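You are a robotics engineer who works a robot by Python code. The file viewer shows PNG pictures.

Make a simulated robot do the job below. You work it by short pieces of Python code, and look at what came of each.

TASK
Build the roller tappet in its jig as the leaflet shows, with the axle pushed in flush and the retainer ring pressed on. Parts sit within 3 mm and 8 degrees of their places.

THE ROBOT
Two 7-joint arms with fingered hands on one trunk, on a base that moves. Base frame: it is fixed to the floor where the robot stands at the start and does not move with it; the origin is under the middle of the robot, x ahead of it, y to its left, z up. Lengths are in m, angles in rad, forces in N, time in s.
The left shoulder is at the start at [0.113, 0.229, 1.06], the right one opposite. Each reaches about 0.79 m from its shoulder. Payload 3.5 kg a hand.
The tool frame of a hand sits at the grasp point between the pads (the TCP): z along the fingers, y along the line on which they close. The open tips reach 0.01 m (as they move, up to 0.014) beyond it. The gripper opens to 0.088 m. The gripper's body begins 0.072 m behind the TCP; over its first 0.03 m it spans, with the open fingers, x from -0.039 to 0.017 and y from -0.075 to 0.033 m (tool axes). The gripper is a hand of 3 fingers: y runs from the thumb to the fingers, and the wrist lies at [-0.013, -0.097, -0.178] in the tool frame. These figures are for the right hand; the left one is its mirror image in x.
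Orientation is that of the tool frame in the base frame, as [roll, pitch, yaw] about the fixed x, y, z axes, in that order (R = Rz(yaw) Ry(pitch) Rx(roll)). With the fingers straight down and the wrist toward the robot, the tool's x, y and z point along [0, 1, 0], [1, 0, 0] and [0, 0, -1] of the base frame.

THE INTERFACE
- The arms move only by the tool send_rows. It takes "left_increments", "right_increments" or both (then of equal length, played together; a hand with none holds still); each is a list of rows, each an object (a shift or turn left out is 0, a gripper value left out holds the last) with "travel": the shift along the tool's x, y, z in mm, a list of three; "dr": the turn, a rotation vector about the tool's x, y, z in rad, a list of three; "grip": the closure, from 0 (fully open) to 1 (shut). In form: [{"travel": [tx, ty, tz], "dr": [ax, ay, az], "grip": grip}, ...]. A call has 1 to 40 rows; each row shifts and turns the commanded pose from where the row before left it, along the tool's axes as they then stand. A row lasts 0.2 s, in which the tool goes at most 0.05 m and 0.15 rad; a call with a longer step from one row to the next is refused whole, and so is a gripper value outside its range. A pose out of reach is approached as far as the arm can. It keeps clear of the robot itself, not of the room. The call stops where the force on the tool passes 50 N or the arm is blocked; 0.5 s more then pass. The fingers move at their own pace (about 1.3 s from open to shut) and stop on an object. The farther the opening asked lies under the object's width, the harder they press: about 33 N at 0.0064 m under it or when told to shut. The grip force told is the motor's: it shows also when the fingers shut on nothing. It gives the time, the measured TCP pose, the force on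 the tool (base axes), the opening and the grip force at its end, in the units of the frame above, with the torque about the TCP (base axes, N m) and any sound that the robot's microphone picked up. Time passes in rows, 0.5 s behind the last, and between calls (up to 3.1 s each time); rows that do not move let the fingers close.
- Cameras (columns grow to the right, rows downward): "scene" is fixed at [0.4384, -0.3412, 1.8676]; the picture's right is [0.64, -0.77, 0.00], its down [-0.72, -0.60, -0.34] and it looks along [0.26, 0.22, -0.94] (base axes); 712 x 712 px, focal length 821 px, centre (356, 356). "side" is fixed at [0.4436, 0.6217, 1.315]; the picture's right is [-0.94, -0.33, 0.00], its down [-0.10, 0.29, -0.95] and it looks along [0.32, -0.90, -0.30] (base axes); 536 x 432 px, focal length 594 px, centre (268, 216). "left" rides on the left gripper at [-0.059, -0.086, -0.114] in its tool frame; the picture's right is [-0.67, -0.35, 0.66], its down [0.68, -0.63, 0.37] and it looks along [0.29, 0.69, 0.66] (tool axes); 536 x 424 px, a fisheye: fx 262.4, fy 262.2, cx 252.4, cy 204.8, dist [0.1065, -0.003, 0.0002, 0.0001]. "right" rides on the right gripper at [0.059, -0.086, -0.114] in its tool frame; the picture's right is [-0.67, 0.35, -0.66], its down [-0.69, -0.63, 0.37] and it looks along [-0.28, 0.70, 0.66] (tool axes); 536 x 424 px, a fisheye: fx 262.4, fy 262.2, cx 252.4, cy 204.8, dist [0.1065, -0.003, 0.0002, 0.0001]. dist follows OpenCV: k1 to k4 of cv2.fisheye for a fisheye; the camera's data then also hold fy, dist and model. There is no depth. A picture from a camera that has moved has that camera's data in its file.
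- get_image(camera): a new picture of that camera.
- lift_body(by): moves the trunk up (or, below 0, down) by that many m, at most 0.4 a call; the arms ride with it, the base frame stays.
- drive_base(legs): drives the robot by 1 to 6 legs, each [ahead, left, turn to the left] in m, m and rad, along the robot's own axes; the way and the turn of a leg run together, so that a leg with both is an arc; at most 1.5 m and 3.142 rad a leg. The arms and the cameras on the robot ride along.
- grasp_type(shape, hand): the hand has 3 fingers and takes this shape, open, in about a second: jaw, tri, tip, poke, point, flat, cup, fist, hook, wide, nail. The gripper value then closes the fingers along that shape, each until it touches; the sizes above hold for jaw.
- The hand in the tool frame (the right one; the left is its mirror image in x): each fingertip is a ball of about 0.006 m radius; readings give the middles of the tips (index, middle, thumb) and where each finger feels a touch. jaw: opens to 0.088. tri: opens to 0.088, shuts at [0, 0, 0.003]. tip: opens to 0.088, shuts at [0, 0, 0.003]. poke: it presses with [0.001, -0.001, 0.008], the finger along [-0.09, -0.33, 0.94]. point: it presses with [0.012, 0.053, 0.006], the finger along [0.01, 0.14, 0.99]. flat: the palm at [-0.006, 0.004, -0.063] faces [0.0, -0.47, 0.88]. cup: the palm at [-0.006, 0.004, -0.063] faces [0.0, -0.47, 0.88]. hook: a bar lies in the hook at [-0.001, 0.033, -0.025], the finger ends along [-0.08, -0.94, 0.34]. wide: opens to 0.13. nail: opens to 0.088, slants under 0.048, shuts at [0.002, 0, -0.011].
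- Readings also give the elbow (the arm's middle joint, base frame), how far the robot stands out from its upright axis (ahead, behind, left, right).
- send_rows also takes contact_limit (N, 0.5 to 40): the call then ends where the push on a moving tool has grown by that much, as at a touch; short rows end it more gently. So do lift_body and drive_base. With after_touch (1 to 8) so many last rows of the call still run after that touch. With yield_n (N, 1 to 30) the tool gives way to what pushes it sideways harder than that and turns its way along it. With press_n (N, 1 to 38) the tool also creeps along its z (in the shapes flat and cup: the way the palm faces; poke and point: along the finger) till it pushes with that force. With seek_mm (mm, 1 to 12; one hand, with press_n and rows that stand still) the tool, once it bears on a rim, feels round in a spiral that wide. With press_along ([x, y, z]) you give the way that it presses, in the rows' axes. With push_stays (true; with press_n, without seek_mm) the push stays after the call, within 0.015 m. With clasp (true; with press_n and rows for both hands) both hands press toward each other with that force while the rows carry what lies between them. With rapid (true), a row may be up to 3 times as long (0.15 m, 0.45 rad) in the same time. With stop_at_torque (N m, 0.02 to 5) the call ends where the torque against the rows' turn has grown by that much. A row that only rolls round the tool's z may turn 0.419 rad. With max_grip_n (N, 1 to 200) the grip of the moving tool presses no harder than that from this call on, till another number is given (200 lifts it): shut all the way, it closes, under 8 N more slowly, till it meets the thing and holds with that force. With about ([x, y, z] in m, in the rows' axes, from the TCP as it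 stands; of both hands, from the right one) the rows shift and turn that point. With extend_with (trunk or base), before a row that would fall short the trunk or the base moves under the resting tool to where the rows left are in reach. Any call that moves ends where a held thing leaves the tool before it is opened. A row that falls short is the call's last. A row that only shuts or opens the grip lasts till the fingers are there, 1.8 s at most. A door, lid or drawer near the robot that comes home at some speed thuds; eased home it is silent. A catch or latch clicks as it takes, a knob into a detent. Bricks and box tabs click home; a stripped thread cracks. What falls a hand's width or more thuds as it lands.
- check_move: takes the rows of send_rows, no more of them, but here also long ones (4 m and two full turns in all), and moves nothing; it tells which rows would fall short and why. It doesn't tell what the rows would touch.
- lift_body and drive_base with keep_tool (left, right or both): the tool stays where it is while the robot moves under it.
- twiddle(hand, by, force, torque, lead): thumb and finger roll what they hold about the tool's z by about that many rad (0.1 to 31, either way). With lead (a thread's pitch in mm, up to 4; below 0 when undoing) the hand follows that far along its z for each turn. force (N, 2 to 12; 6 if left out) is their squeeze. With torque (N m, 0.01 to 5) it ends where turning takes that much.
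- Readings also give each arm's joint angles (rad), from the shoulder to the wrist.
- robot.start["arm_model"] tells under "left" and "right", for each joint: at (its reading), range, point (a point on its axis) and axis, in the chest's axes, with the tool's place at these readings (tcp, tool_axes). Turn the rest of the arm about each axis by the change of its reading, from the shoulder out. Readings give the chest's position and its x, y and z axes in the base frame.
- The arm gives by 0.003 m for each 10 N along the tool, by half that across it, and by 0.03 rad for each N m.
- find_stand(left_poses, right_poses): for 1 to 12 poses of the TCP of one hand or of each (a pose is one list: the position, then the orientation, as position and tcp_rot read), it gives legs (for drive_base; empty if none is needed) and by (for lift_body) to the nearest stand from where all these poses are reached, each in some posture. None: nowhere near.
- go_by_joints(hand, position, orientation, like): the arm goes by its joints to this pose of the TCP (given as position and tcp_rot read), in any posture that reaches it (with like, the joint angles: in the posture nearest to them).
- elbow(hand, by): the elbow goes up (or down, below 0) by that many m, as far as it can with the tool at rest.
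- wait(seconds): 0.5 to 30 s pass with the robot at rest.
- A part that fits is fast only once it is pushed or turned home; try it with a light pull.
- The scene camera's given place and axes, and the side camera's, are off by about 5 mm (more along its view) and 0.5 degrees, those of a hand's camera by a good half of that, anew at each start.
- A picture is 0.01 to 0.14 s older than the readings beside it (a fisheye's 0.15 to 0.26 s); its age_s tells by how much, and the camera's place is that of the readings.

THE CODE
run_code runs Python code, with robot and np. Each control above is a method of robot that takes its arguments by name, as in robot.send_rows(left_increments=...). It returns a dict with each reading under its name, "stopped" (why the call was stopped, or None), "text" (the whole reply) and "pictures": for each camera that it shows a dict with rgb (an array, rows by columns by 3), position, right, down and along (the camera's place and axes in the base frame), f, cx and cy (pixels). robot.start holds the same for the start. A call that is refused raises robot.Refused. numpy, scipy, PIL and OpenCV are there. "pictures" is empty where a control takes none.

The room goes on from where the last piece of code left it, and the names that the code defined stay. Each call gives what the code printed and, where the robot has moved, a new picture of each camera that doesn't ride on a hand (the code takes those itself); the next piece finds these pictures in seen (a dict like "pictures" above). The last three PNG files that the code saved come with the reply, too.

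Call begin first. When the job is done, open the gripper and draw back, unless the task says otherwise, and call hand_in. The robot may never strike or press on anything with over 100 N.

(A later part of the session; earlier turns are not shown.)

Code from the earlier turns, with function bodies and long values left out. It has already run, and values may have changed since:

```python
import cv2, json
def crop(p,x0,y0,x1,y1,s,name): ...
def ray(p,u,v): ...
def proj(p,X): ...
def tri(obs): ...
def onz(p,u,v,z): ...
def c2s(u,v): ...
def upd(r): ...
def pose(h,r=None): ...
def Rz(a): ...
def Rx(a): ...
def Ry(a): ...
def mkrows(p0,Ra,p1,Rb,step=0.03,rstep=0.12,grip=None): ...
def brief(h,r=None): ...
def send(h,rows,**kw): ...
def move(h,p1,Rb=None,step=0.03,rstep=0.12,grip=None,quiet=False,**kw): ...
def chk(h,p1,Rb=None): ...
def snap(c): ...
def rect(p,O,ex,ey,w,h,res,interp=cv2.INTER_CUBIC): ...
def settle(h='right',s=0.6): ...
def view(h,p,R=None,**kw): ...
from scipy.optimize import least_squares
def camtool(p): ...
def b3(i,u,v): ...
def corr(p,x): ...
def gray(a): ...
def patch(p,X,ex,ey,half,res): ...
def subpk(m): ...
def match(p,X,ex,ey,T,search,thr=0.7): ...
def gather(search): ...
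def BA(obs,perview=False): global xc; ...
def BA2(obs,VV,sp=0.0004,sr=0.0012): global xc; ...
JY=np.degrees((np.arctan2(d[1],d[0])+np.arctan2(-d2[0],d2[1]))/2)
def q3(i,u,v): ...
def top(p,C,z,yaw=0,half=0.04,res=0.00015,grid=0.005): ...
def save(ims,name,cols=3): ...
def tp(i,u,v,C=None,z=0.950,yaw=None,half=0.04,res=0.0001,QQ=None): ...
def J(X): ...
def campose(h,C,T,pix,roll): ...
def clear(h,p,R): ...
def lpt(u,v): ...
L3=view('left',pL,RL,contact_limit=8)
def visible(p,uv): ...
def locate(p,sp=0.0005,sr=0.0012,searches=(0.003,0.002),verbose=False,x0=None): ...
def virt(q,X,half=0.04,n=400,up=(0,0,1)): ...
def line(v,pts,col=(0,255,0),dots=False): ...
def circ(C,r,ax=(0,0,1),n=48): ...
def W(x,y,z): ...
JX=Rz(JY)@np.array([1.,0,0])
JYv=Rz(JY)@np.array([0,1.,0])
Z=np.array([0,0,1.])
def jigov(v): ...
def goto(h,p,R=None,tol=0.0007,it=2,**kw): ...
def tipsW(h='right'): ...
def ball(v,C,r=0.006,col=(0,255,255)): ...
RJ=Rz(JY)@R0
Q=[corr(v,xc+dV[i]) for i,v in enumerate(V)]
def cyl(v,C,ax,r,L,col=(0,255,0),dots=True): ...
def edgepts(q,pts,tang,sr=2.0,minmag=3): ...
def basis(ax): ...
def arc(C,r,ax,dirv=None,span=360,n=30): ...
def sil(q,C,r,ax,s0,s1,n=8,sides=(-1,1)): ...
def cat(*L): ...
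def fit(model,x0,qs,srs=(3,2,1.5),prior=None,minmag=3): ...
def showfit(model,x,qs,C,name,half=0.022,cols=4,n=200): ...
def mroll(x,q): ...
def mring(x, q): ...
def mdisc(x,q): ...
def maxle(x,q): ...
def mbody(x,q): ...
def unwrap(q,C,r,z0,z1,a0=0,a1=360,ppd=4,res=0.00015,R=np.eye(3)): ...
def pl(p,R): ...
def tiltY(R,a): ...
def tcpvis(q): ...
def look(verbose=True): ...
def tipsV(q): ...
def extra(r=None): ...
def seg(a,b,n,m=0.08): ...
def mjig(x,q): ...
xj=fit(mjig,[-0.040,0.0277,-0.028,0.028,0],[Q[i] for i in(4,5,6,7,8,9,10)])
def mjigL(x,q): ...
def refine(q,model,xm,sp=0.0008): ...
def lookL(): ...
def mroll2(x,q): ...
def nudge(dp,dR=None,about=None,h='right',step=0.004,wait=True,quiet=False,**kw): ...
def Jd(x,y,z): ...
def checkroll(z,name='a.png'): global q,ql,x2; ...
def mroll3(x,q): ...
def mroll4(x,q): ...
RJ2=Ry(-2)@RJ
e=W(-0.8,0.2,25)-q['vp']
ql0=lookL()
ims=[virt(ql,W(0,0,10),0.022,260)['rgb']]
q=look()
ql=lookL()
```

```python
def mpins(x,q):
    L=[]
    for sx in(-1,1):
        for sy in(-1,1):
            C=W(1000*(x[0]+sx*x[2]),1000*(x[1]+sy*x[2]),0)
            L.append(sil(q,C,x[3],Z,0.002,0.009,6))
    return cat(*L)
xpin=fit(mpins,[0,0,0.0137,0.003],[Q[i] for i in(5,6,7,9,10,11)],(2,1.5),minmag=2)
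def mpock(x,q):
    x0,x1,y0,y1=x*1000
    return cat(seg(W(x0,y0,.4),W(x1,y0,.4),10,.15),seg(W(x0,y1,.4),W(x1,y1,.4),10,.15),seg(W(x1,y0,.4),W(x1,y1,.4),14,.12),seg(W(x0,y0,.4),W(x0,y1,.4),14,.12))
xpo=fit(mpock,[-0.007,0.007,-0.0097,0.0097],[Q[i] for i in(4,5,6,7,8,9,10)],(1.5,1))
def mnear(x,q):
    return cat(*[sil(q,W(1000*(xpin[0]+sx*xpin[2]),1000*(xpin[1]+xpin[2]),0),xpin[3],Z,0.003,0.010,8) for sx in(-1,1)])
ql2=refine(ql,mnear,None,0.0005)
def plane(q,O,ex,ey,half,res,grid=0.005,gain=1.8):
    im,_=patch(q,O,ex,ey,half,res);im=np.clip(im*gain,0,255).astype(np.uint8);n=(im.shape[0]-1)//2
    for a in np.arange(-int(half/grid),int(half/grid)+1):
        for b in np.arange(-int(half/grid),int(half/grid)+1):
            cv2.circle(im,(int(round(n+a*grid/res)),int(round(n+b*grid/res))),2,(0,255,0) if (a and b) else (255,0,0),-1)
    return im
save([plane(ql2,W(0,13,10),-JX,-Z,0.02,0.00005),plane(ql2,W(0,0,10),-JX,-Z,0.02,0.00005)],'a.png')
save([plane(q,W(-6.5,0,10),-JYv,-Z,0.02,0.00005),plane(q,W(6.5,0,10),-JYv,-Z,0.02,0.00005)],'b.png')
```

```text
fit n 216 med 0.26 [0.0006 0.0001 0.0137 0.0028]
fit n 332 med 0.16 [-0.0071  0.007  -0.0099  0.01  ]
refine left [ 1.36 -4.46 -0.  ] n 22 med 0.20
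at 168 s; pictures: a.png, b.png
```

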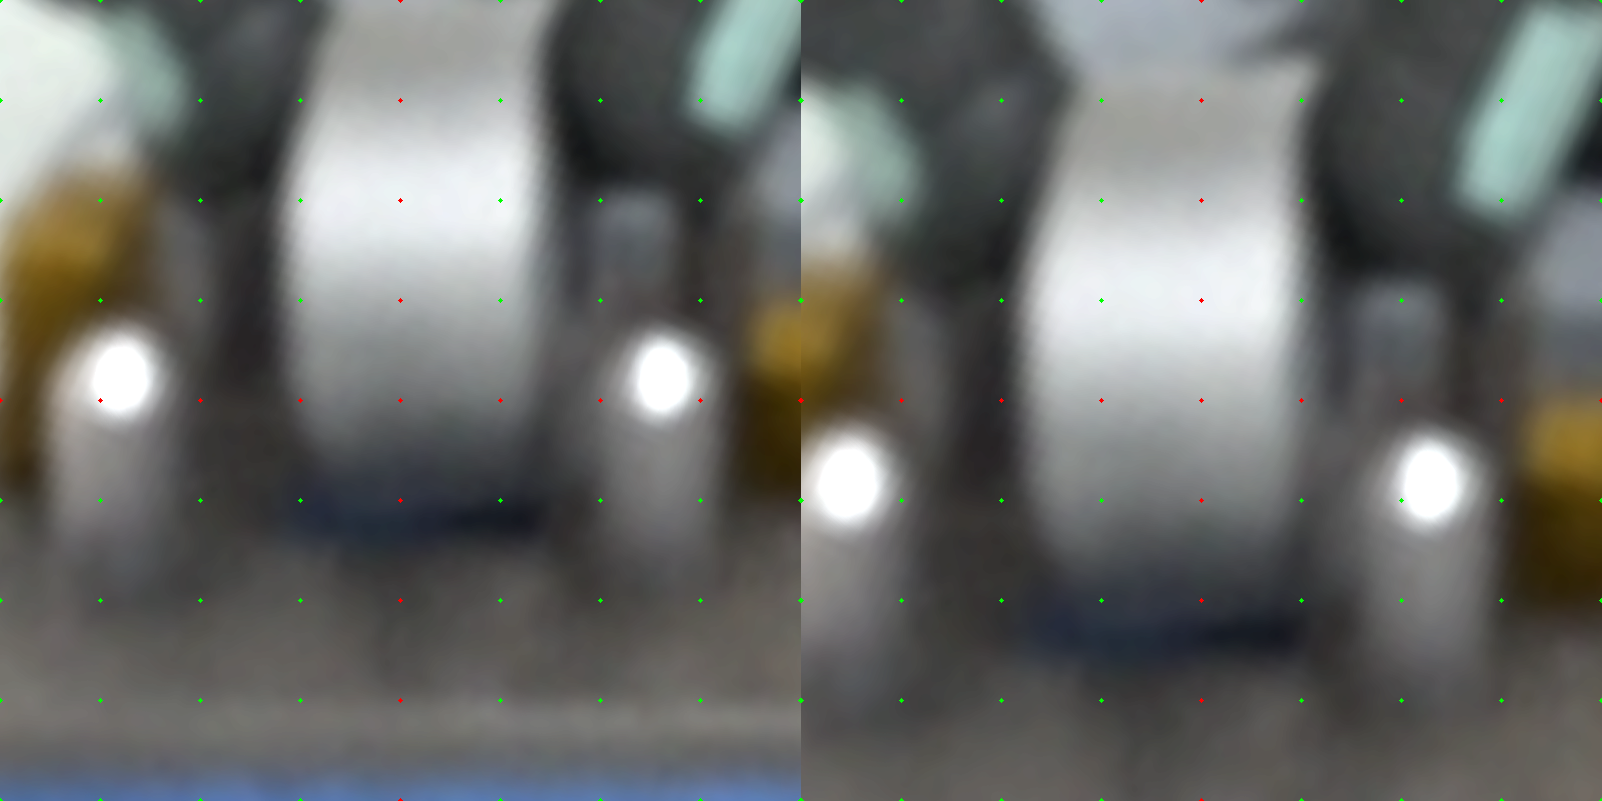

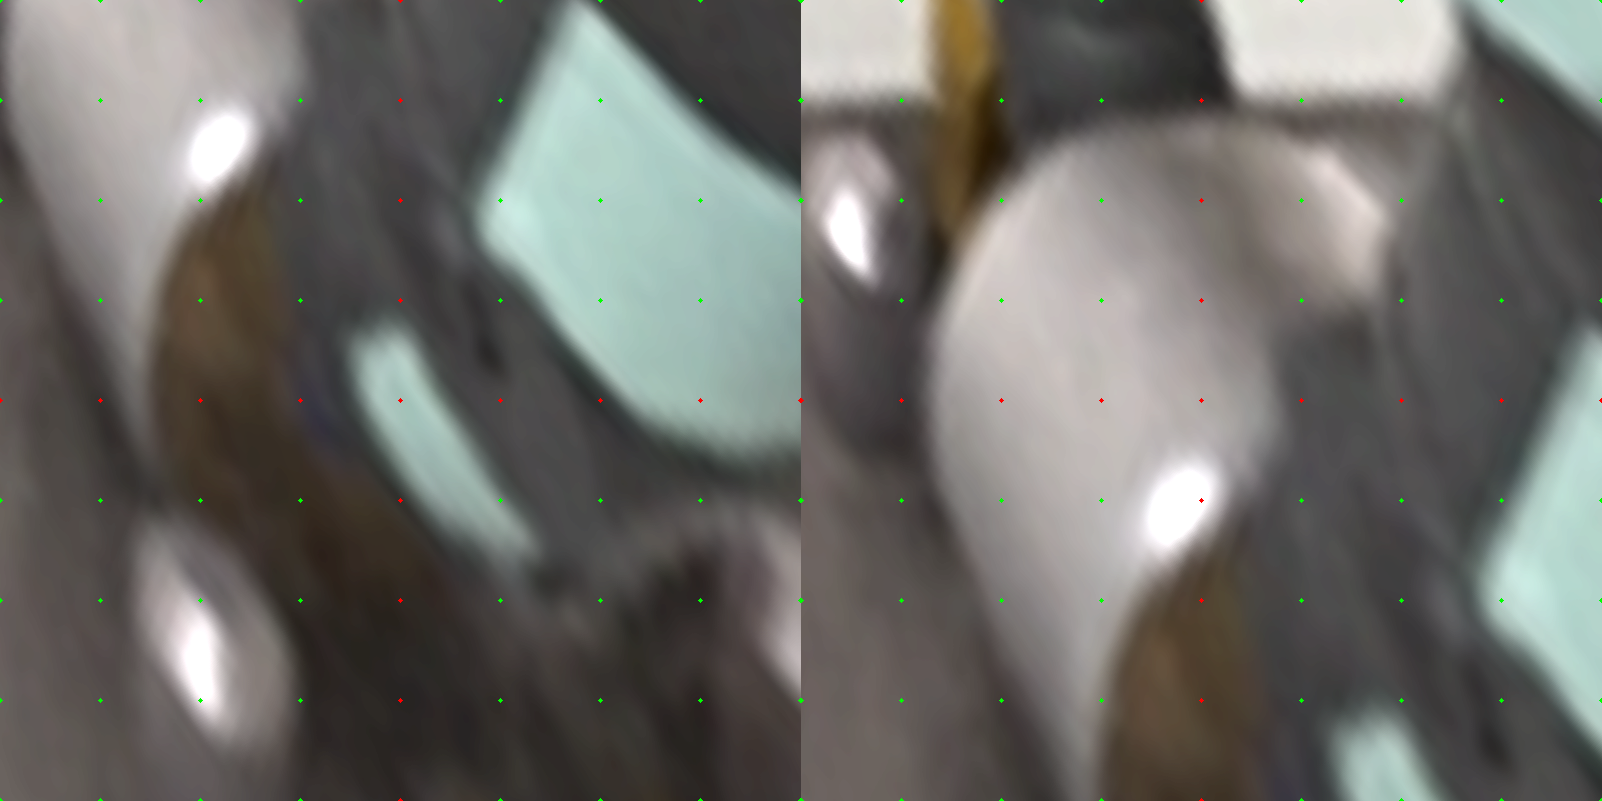

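```python
nudge(Jd(0,0,1.2),quiet=True,wait=False)
nudge(Jd(0.3,-0.3,0),Rz(-4.5),about=W(0,0,12))
ql=lookL()
ims=[plane(ql,W(0,13,10),-JX,-Z,0.02,0.00008),plane(ql,W(0,0,10),-JX,-Z,0.02,0.00008)]
nudge(Jd(0,0,-4.5),step=0.0008,contact_limit=2.5)
q=look();ql=lookL();print(J(q['vp']))
ims+=[plane(ql,W(0,13,10),-JX,-Z,0.02,0.00008),plane(ql,W(0,0,10),-JX,-Z,0.02,0.00008)]
save(ims,'a.png',2)
```

```text
right t 169.4 pos [ 0.716  -0.0097  0.9763] rot [3.109, 0.0, 1.559] F [0.1, -0.9, 0.6] M [0.0, -0.02, -0.04] w 0.0083 gf 6.3 stop None
   meanF [-0.01, 0.08, 0.21]
refine left [ 0.43  0.01 -0.26] n 43 med 0.22
STOP stopped in row 5 (right hand): the force on the tool changed by as much as was asked; the commanded pose now lies on the row's line, as far along as the tool got
right t 171.6 pos [ 0.7167 -0.0101  0.9741] rot [3.109, 0.0, 1.559] F [0.8, 1.3, 2.4] M [-0.03, 0.0, 0.01] w 0.0082 gf 6.0 stop None
   meanF [0.32, -0.13, 1.68]
loc right ['j1', 'j2', 'j3', 'L1', 'L2', 'L3', 'L5', 'L8', 'L9', 'L13'] rms 0.20 [ 0.77  1.69  1.15 -0.11 -0.13 -0.08]
vis tcp [ 0.7166 -0.0107  0.974 ] vis-meas mm [-0.13 -0.64 -0.05] rot deg [ 0.06 -0.02  0.03]
refine left [ 0.28  0.33 -0.13] n 43 med 0.19
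[ 1.2359  0.1523 24.048 ]
at 172 s; pictures: scene, side, a.png
```

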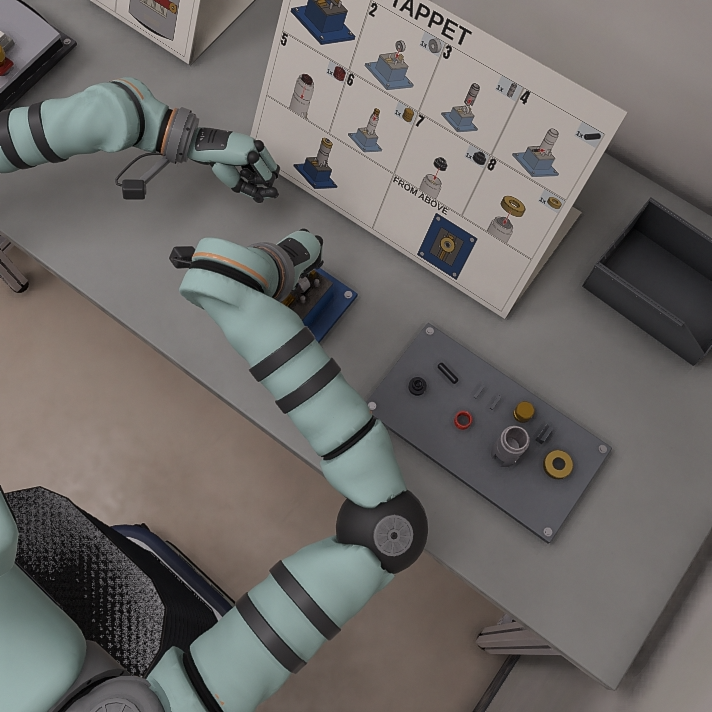

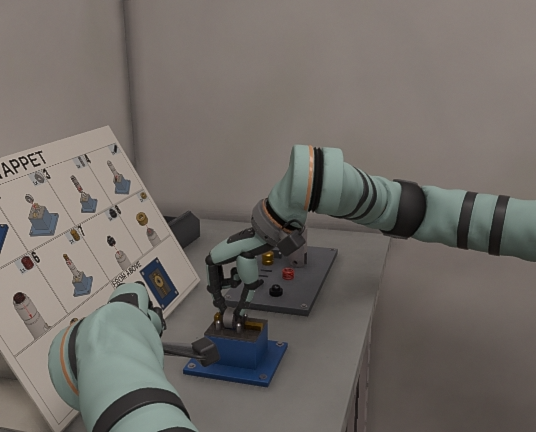

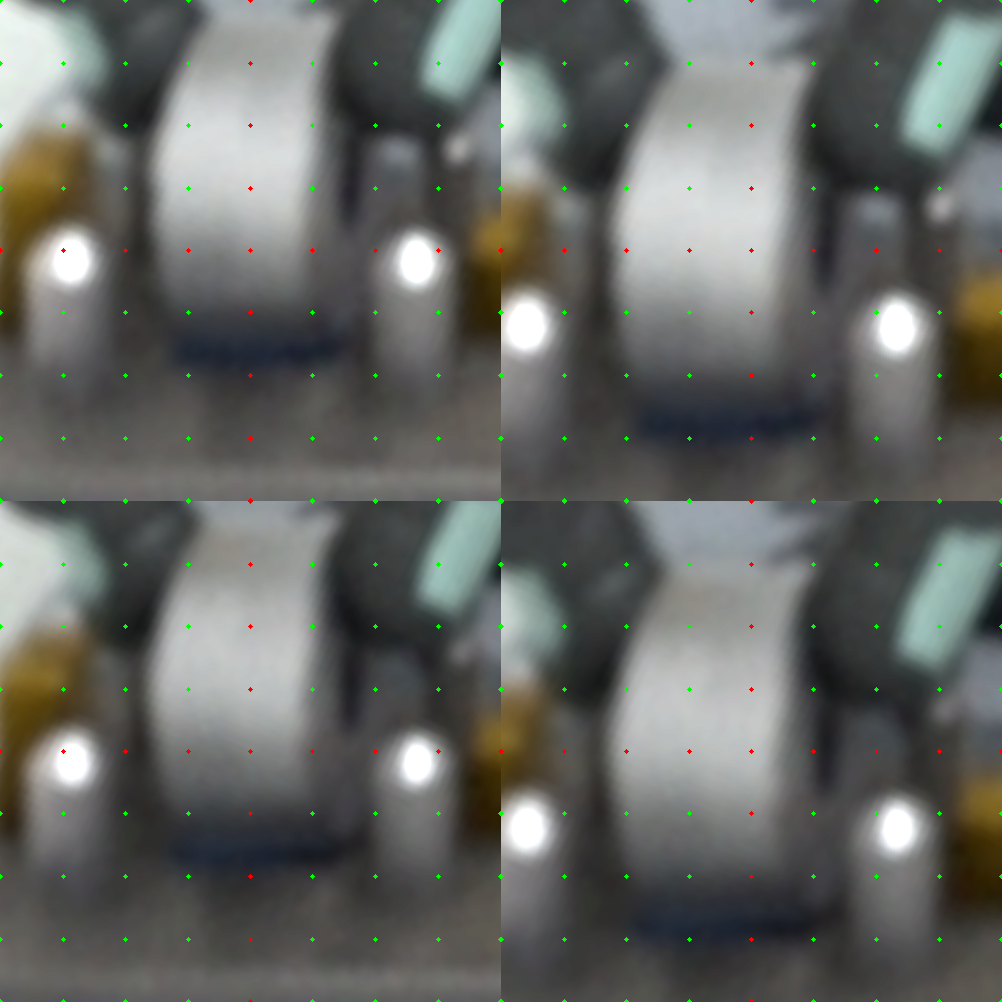

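```python
nudge(Jd(0,0,0.9),quiet=True,wait=False)
nudge(Jd(-0.65,0,0),Rz(0.7),about=W(0,0,12))
ql=lookL()
ims=[plane(ql,W(0,13,10),-JX,-Z,0.02,0.00008),plane(ql,W(0,0,10),-JX,-Z,0.02,0.00008)]
nudge(Jd(0,0,-4.5),step=0.0008,contact_limit=2.5)
q=look();ql=lookL();print(J(q['vp']))
ims+=[plane(ql,W(0,13,10),-JX,-Z,0.02,0.00008),plane(ql,W(0,0,10),-JX,-Z,0.02,0.00008)]
save(ims,'a.png',2)
```

```text
right t 173.7 pos [ 0.7144 -0.0091  0.975 ] rot [3.11, -0.001, 1.57] F [0.1, 0.4, 1.7] M [0.02, -0.01, -0.04] w 0.0082 gf 5.6 stop None
   meanF [0.29, 0.37, 1.51]
refine left [ 0.27  0.48 -0.  ] n 44 med 0.17
STOP stopped in row 6 (right hand): the force on the tool changed by as much as was asked; the commanded pose now lies on the row's line, as far along as the tool got
right t 176.0 pos [ 0.7151 -0.0102  0.9721] rot [3.11, -0.001, 1.57] F [0.3, 0.0, 0.8] M [-0.01, 0.02, 0.0] w 0.0106 gf 5.5 stop None
   meanF [0.16, 0.26, 1.03]
loc right ['j1', 'j2', 'j3', 'L1', 'L2', 'L3', 'L5', 'L8', 'L9', 'L13'] rms 0.21 [ 0.53  0.13 -0.59  0.54  0.92  0.84]
vis tcp [ 0.7161 -0.0105  0.9725] vis-meas mm [ 1.04 -0.34  0.41] rot deg [-0.02 -0.   -0.07]
refine left [0.15 0.54 0.01] n 43 med 0.20
[ 0.8205  0.3812 22.5096]
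at 176 s; pictures: scene, side, a.png
```

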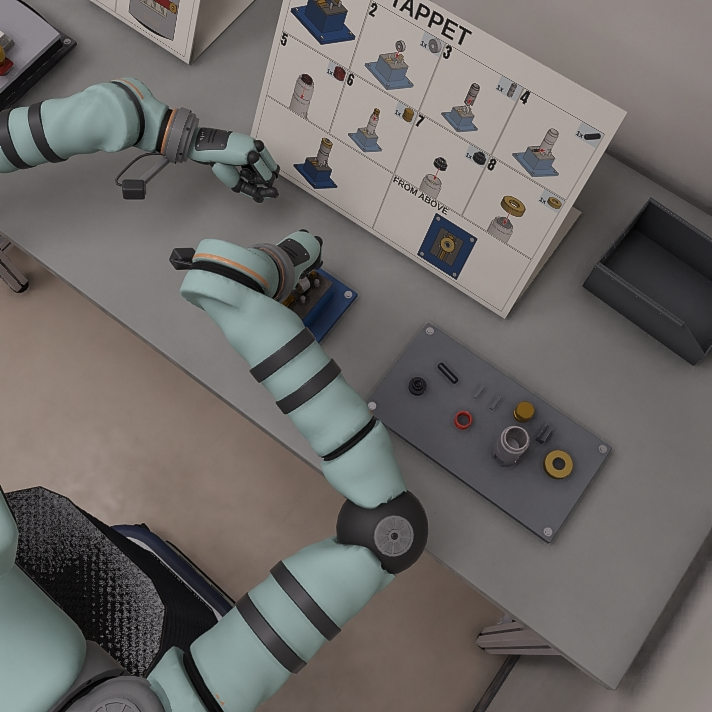

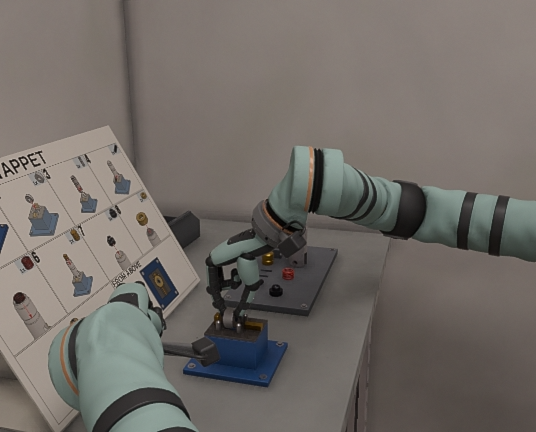

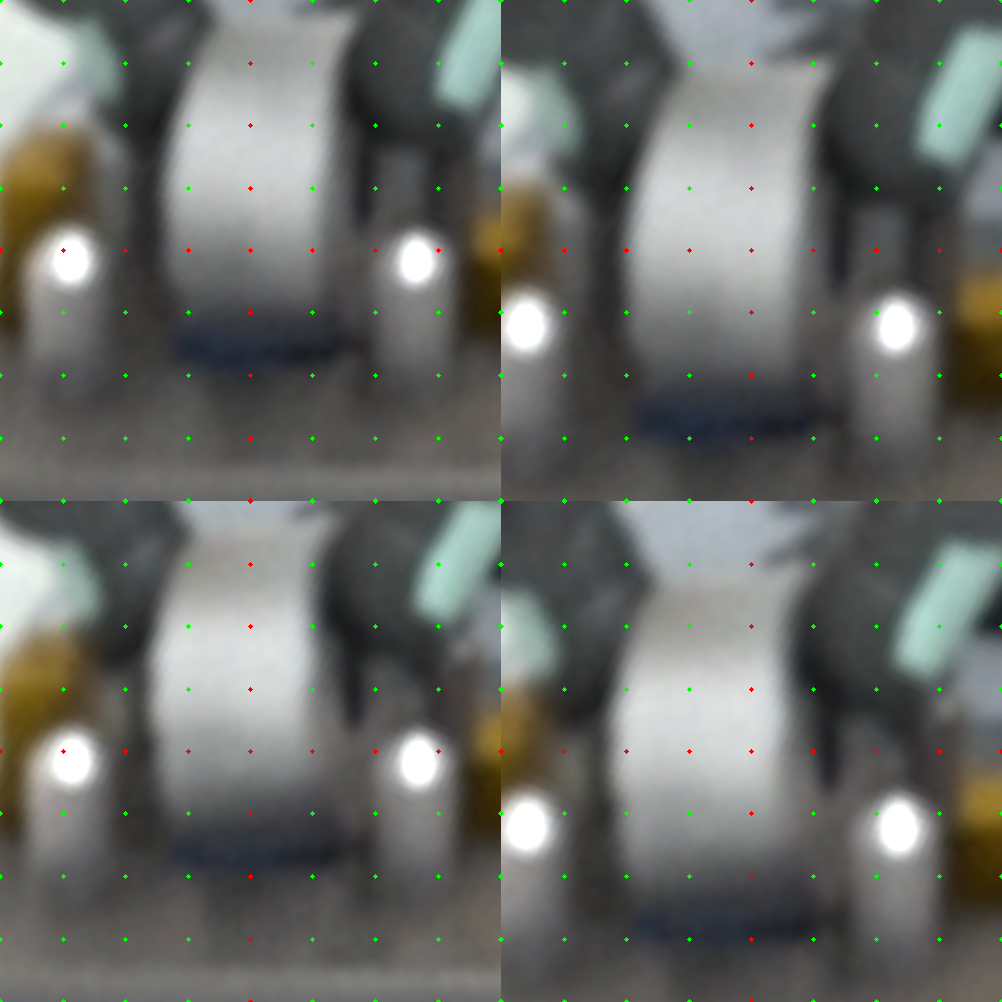

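```python
extra()
r=send('right',[{'grip':0.82}]);settle();brief('right');extra()
q=look();ql=lookL();print(J(q['vp']))
ims=[plane(ql,W(0,13,10),-JX,-Z,0.02,0.00008),plane(ql,W(0,0,10),-JX,-Z,0.02,0.00008),plane(q,W(-6.5,0,10),-JYv,-Z,0.02,0.00008),plane(q,W(5.7,0,10),-JYv,-Z,0.02,0.00008)]
save(ims,'a.png',2)
```

```text
right_mean force: [0.16, 0.26, 1.03]
   right_fingertips: [[0.0017, 0.0105, 0.0046], [-0.0068, -0.0019, -0.0485], [0.0006, -0.0109, 0.0027]]
   right_touch: [[0.0008, 0.0066, 0.0033], -, [0.0011, -0.0067, 0.0022]]
right t 177.9 pos [ 0.7152 -0.0103  0.9719] rot [3.11, -0.001, 1.57] F [-0.1, 0.2, 0.5] M [0.0, -0.04, -0.02] w 0.0122 gf 0.0 stop None
   right_mean force: [-0.11, 0.04, 0.61]
   right_fingertips: [[0.0013, 0.0113, 0.0038], [-0.0068, -0.0019, -0.0485], [0.0014, -0.0118, 0.0012]]
   right_touch: [[0.0029, 0.0113, 0.0055], -, -]
loc right ['j1', 'j2', 'j3', 'L1', 'L2', 'L3', 'L5', 'L8', 'L9', 'L13'] rms 0.21 [ 0.56  0.1  -0.76  0.71  1.14  0.85]
vis tcp [ 0.7161 -0.0106  0.9724] vis-meas mm [ 0.93 -0.28  0.51] rot deg [-0.02 -0.04 -0.06]
refine left [ 0.32  0.33 -0.09] n 45 med 0.21
[ 0.8097  0.3433 22.4097]
at 178 s; pictures: scene, side, a.png
```

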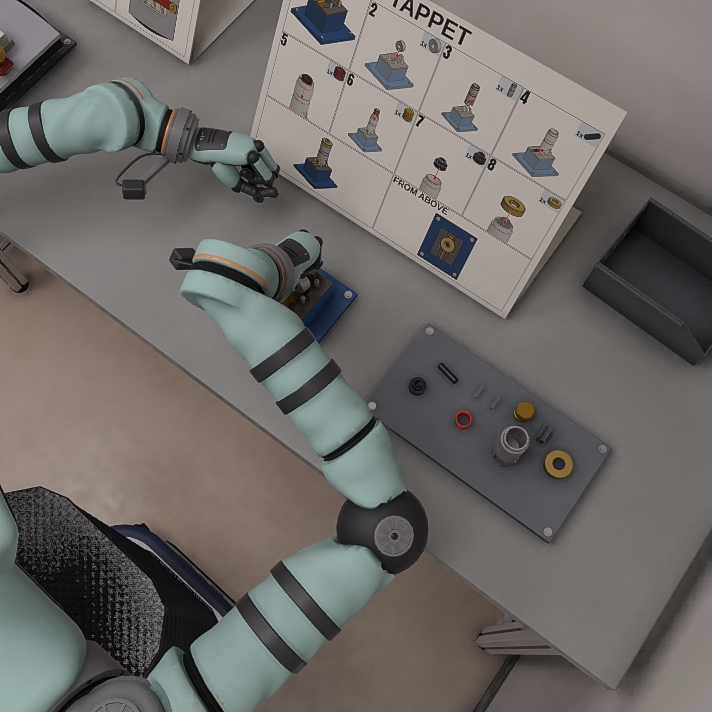

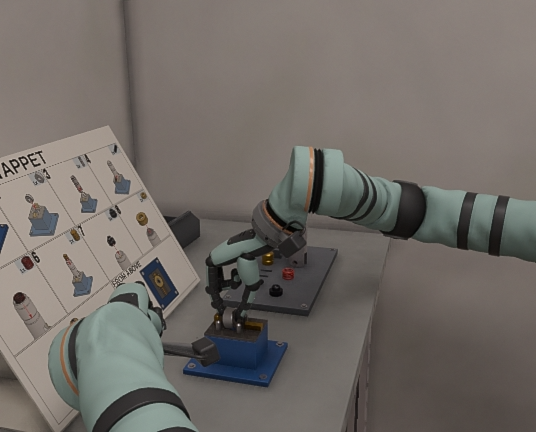

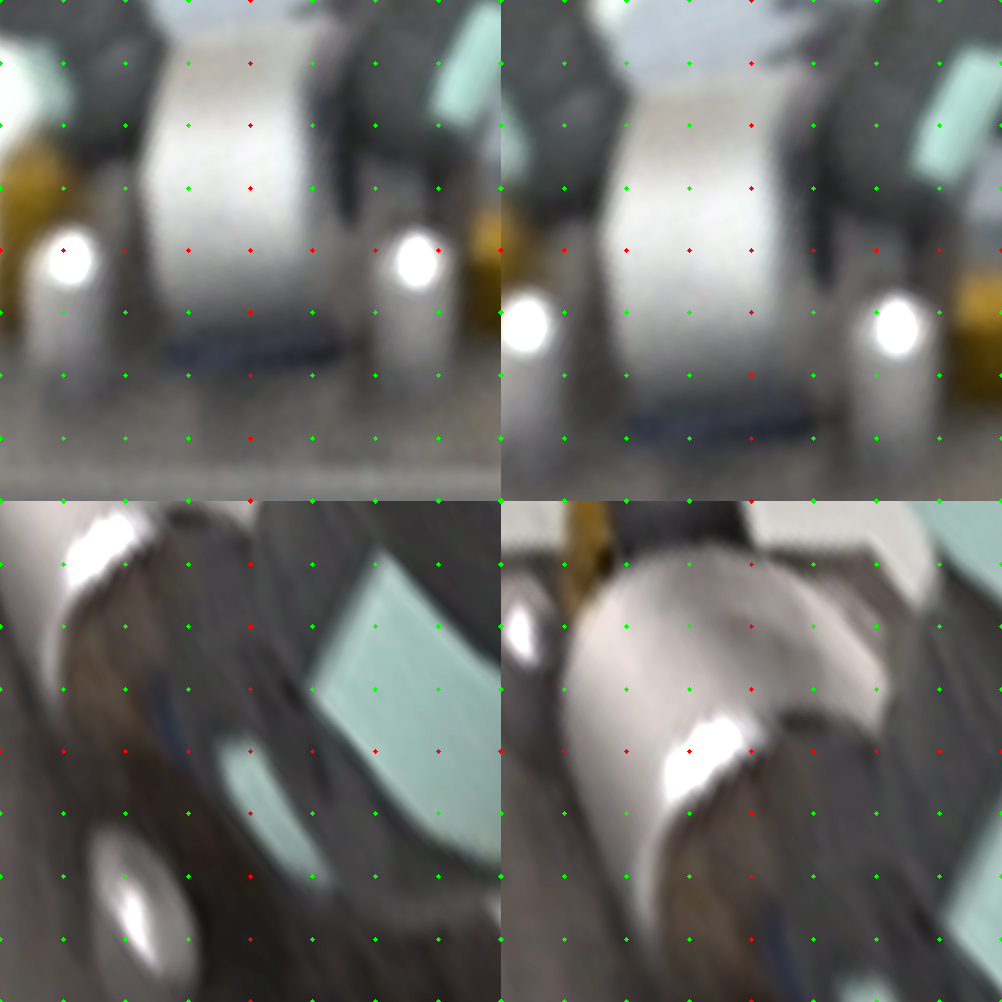

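```python
def mroll5(x,q):
    C=x[:3];ax=Rz(np.degrees(x[3]))@Ry(np.degrees(x[4]))@[1,0,0];r,w=0.0127,0.0128
    up=np.cross(ax,JYv);up/=np.linalg.norm(up);up*=np.sign(up[2]);sd=np.cross(up,ax)
    dv=lambda a:sd*np.cos(np.radians(a))+up*np.sin(np.radians(a))
    if q['cam']=='left':
        return cat(arc(C-ax*w/2,r,ax,dv(10),90,14),arc(C+ax*w/2,r,ax,dv(20),110,16),sil(q,C,r,ax,-w*.3,w*.3,6,(-1,1)))
    return cat(arc(C-ax*w/2,r,ax,dv(20),90,14),arc(C+ax*w/2,r,ax,dv(65),130,24))
def rollfit(qs,x0,name='a.png'):
    x=fit(mroll5,x0,qs,(3,2,1.5));ax=Rz(np.degrees(x[3]))@Ry(np.degrees(x[4]))@[1,0,0]
    print('centre',J(x[:3]),'yaw',np.degrees(x[3])-JY,'tilt',np.degrees(x[4]),'bottom x',J(x[:3])[0]-12.7*np.sin(x[4]))
    ims=[]
    for qq in qs:
        v=virt(qq,W(0,0,10),0.022,400);v['rgb']=np.clip(v['rgb']*1.5,0,255).astype(np.uint8);line(v,mroll5(x,qq)[0],dots=True)
        line(v,mpock(xpo,qq)[0],(255,255,0),True);line(v,mpins([0,0,0.0137,0.003],qq)[0],(255,0,0),True);ims.append(v['rgb'])
    save(ims,name,2);return x
x2=rollfit([q,ql],np.r_[W(1.5,0,11.5),np.radians(JY),0.1])
```

```text
fit n 69 med 0.21 [ 0.716  -0.0093  0.961   0.0264  0.1466]
centre [ 0.7802  1.6292 10.9528] yaw -2.0972674841877113 tilt 8.396749340178276 bottom x -1.0743443860425468
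at 178 s; pictures: a.png
```

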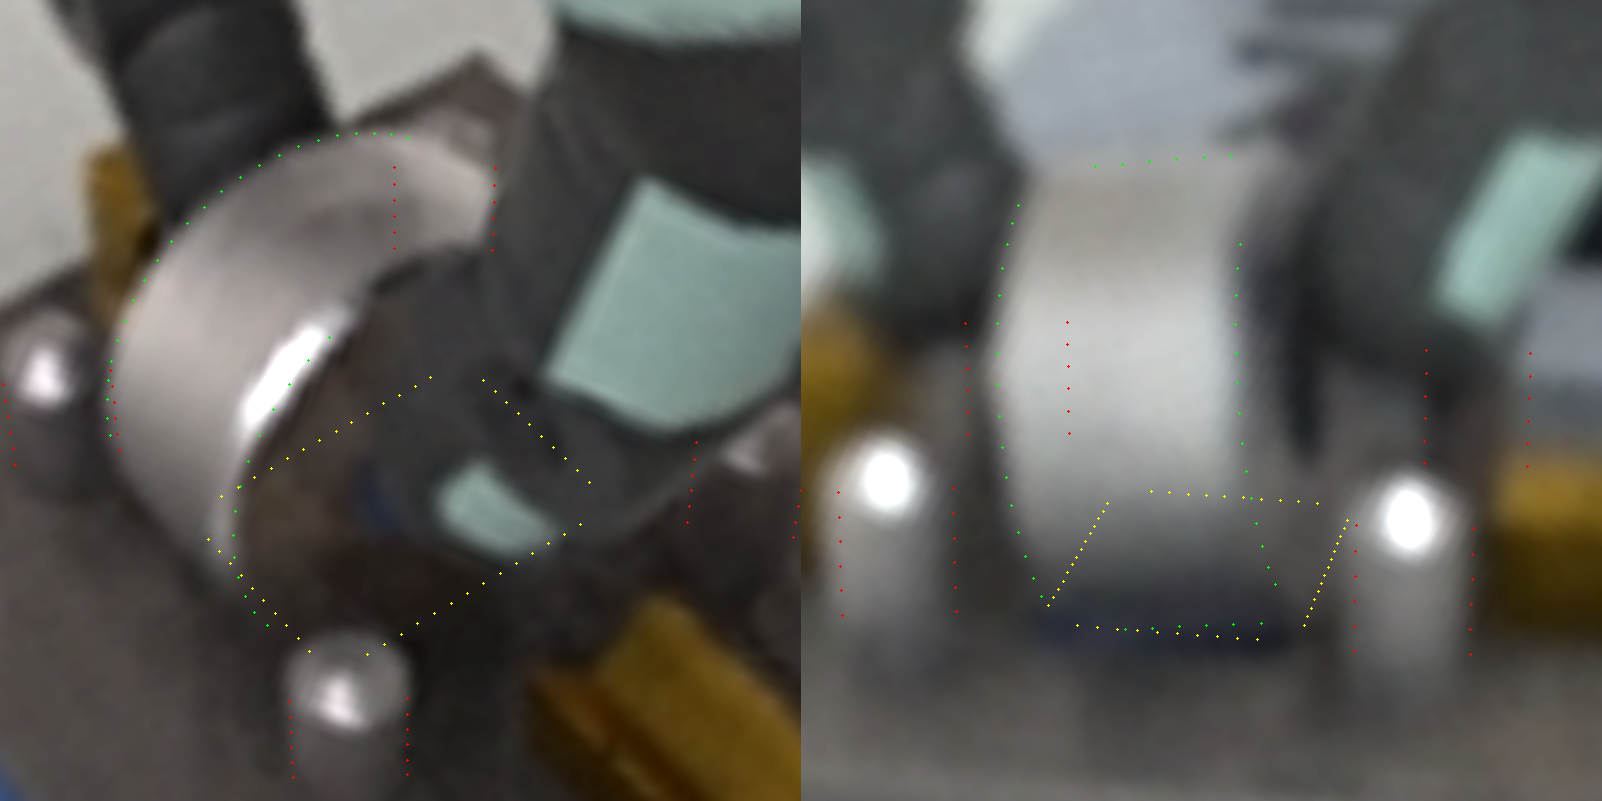

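```python
def mjigL2(x,q):
    x0,x1,y0,y1,z=xj*1000
    L=[seg(W(x0,y1,-5),W(x0,y1,-36),10),seg(W(x1,y1,-5),W(x1,y1,-36),10),seg(W(x0,y1,z),W(x0,y0,z),10),seg(W(x1,y1,z),W(x1,5,z),6)]
    for sx in(-1,1):
        C=W(13.75*sx,13.7,0);L.append(sil(q,C,0.003,Z,0.003,0.009,6))
        L.append(arc(W(13.75*sx,13.7,10),0.003,C-q['position'],Z,120,6))
    L+=[seg(W(-7.1,10,z),W(7,10,z),8,.15),seg(W(-7.1,-9.9,z),W(7,-9.9,z),8,.15)]
    L+=[seg(W(x0,y1,-x[0]*1000),W(x1,y1,-x[0]*1000),16)]
    return cat(*L)
qR=locate(L3,0.001,0.002);d=np.zeros(4);d[3]=0.003
def sh(q,d):
    q2=dict(q);q2['position']=q['position']+d;return q2
for sr in(2,1.5,1.2):
    e,nn,ok=edgepts(sh(qR,d[:3]),*mjigL2(d[3:],qR),sr,2)
    s=least_squares(lambda d:np.r_[((proj(sh(qR,d[:3]),mjigL2(d[3:],qR)[0])-e)*nn).sum(1)[ok],d[:3]/0.0005*0.5],d,loss='soft_l1',f_scale=0.3,x_scale=0.001);d=s.x
print(d*1000,ok.sum());qR=sh(qR,d[:3])
v=virt(qR,W(-6,10,-5),0.045,600);v['rgb']=np.clip(v['rgb']*1.5,0,255).astype(np.uint8);line(v,mjigL2(d[3:],qR)[0],dots=True);line(v,mpins([0,0,0.01375,0.003],qR)[0],(255,0,0),True)
line(v,[W(-17.3,4.7,7.4),W(-39.6,4.7,7.4),W(17,6,14),W(17,-6,14),W(23,6,14)],(255,0,255),True)
save([v['rgb']],'a.png')
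```

```text
[-0.6909 -0.4354  1.0288  2.3899] 84
at 178 s; pictures: a.png
```

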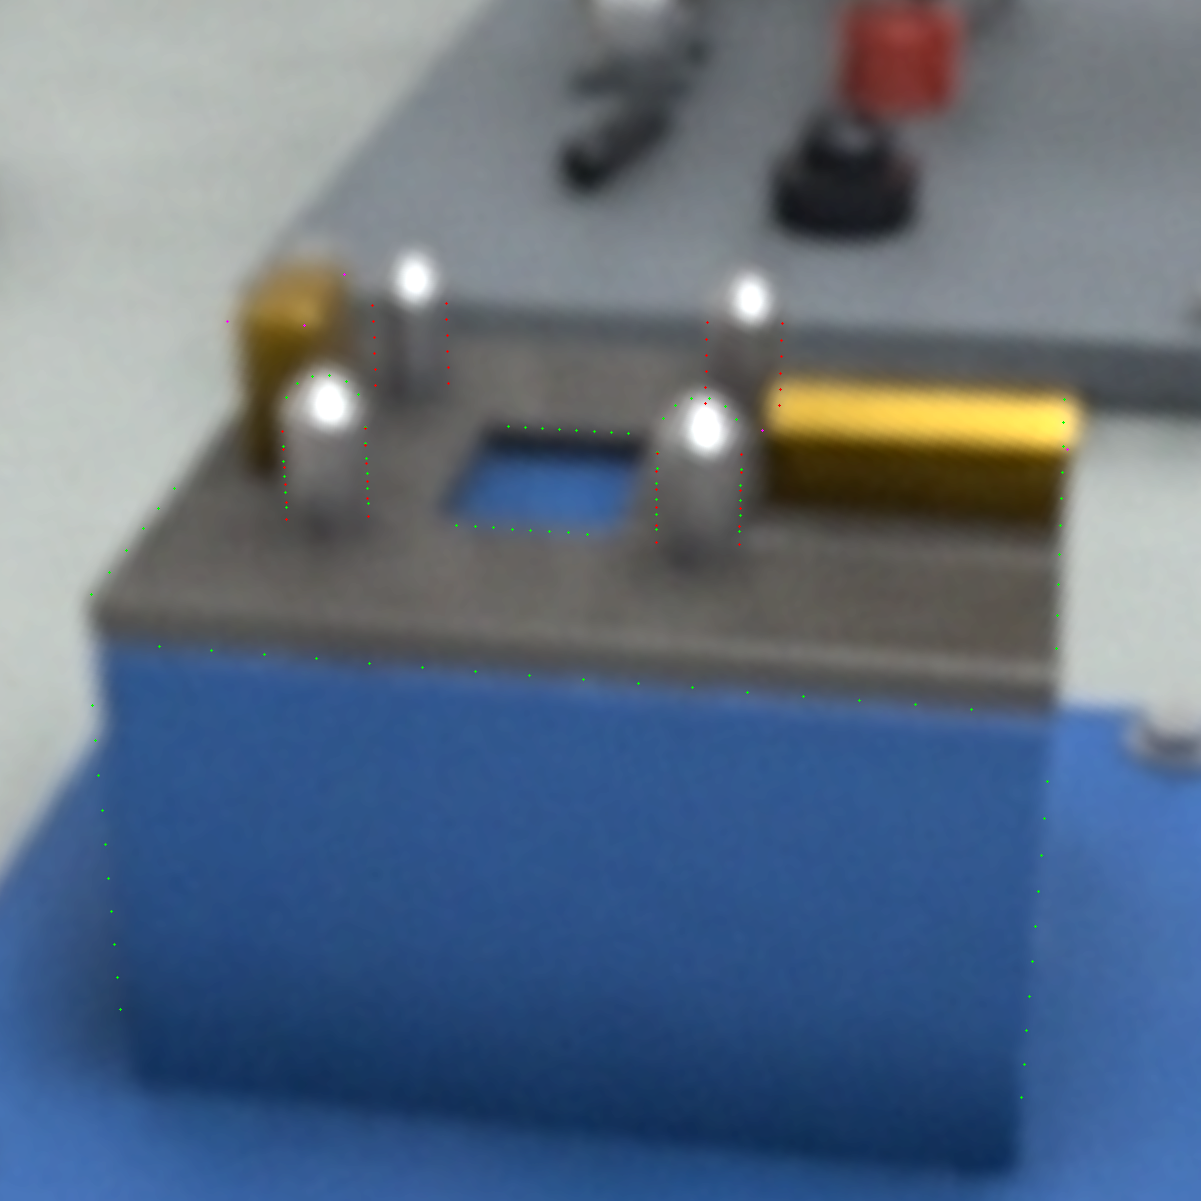

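```python
def rect2(q,O,ex,ey,w,h,res): return rect(q,O,ex,ey,w,h,res)
O_=W(33,27.8,2);TREF=gray(rect(qR,O_,-JX,-Z,0.078,0.045,0.0002))
def lookL(verbose=False):
    q=locate(snap('left'),0.001,0.002)
    for it in range(2):
        im=gray(rect(q,O_+JX*0.003+Z*0.003,-JX,-Z,0.0841,0.0511,0.0002))[:TREF.shape[0]+30,:TREF.shape[1]+30]
        k=subpk(cv2.matchTemplate(im,TREF,cv2.TM_CCOEFF_NORMED))
        if k is None: print('lookL no match');break
        dd=-(-JX*k[0]-Z*k[1])*0.0002
        q=sh(q,dd)
        if verbose: print(dd*1000,k[2])
    return q
ql=lookL(True)
x2=rollfit([q,ql],x2)
nudge(Jd(-0.5,0.5,1.8),quiet=True)
r=send('right',[{'grip':1.0}],max_grip_n=7.5);settle();brief('right');extra()
nudge(Jd(0,0,4))
q=look();ql=lookL();print(J(q['vp']))
x2=rollfit([q,ql],np.r_[W(0,1,15.5),np.radians(JY),0.05])
```

```text
[-0.4351 -0.0274  1.6029] 0.9793937
[-0.0007 -0.      0.0057] 0.9794476
fit n 65 med 0.16 [ 0.7149 -0.0088  0.9623  0.0171  0.1503]
centre [-0.271   2.1679 12.2565] yaw -2.6291582645298264 tilt 8.611184811972116 bottom x -2.172537292216209
right t 180.5 pos [ 0.7142 -0.0093  0.9738] rot [3.11, -0.001, 1.57] F [-0.4, -0.2, 0.7] M [-0.02, 0.01, 0.01] w 0.0123 gf 7.4 stop None
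   right_mean force: [0.55, -0.03, -0.09]
   right_fingertips: [[0.0006, 0.0105, 0.0026], [-0.0067, -0.0034, -0.0451], [-0.0009, -0.0113, 0.0022]]
   right_touch: [[0.0009, 0.0067, 0.0027], -, [0.0001, -0.0062, 0.0019]]
right t 181.7 pos [ 0.7174 -0.0102  0.9763] rot [3.11, -0.001, 1.57] F [-0.4, -0.7, -0.5] M [0.01, 0.01, 0.01] w 0.0124 gf 7.4 stop None
   meanF [-0.02, 0.11, -0.57]
loc right ['j1', 'j2', 'j3', 'L1', 'L2', 'L3', 'L5', 'L8', 'L9', 'L13'] rms 0.21 [ 0.71 -0.22  0.    0.93  0.74  1.48]
vis tcp [ 0.7158 -0.0111  0.9779] vis-meas mm [-1.65 -0.89  1.57] rot deg [-0.07 -0.02 -0.08]
[ 0.3973 -0.1388 27.8683]
fit n 77 med 0.24 [ 0.7146 -0.0095  0.9668  0.0033  0.0264]
centre [-0.6154  1.5102 16.817 ] yaw -3.41703231098414 tilt 1.510679100635646 bottom x -0.9501872542449878
at 182 s; pictures: scene, side, a.png
```

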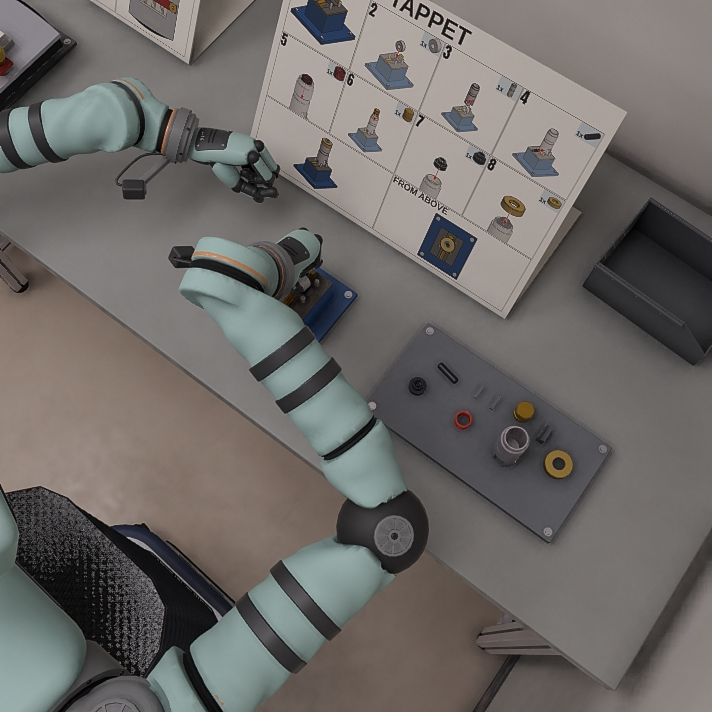

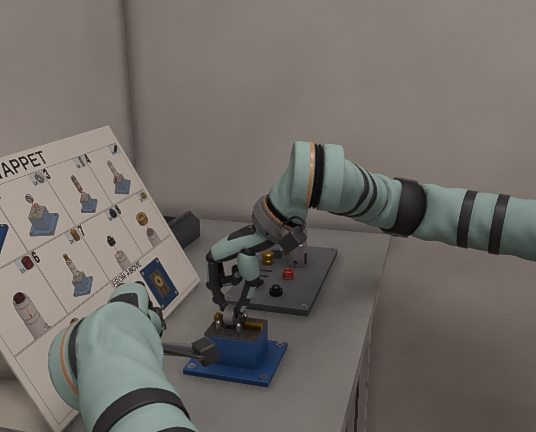

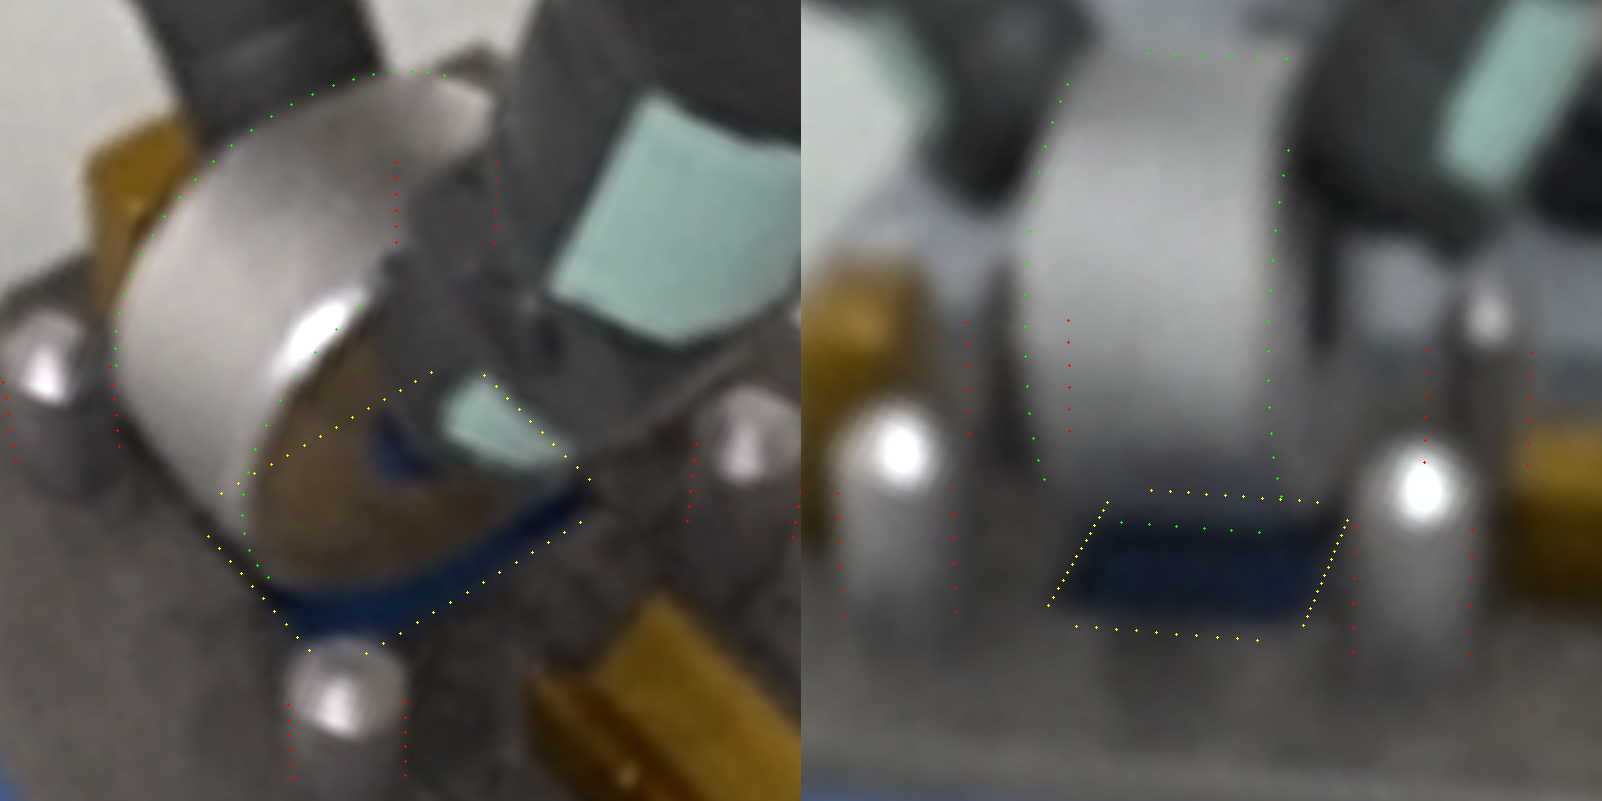

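```python
nudge(Jd(1.0,-1.3,-2.0),Rz(3.0)@Ry(-1.3),about=x2[:3]-[0,0,0.0127],step=0.001)
q=look();ql=lookL();print(J(q['vp']))
x2=rollfit([q,ql],np.r_[W(0,0,14.8),np.radians(JY),0.0])
```

```text
right t 183.3 pos [ 0.7151 -0.012   0.9762] rot [3.085, 0.002, 1.626] F [-0.2, -0.1, -0.6] M [-0.01, -0.01, 0.01] w 0.0124 gf 7.3 stop None
   meanF [-0.18, 0.04, -0.77]
loc right ['j1', 'j2', 'j3', 'L1', 'L2', 'L3', 'L5', 'L8', 'L9', 'L12', 'L13'] rms 0.18 [-0.06 -0.71  0.05  0.55  0.01  1.3 ]
vis tcp [ 0.7163 -0.0118  0.9759] vis-meas mm [ 1.22  0.21 -0.26] rot deg [ 0.04 -0.07 -0.07]
[ 0.9174 -0.8798 25.9381]
fit n 68 med 0.24 [ 0.7142 -0.0098  0.9656 -0.0753  0.015 ]
centre [-1.063   1.224  15.6403] yaw -7.923426411464449 tilt 0.8569640965463333 bottom x -1.2529275349215734
at 183 s; pictures: scene, side, a.png
```

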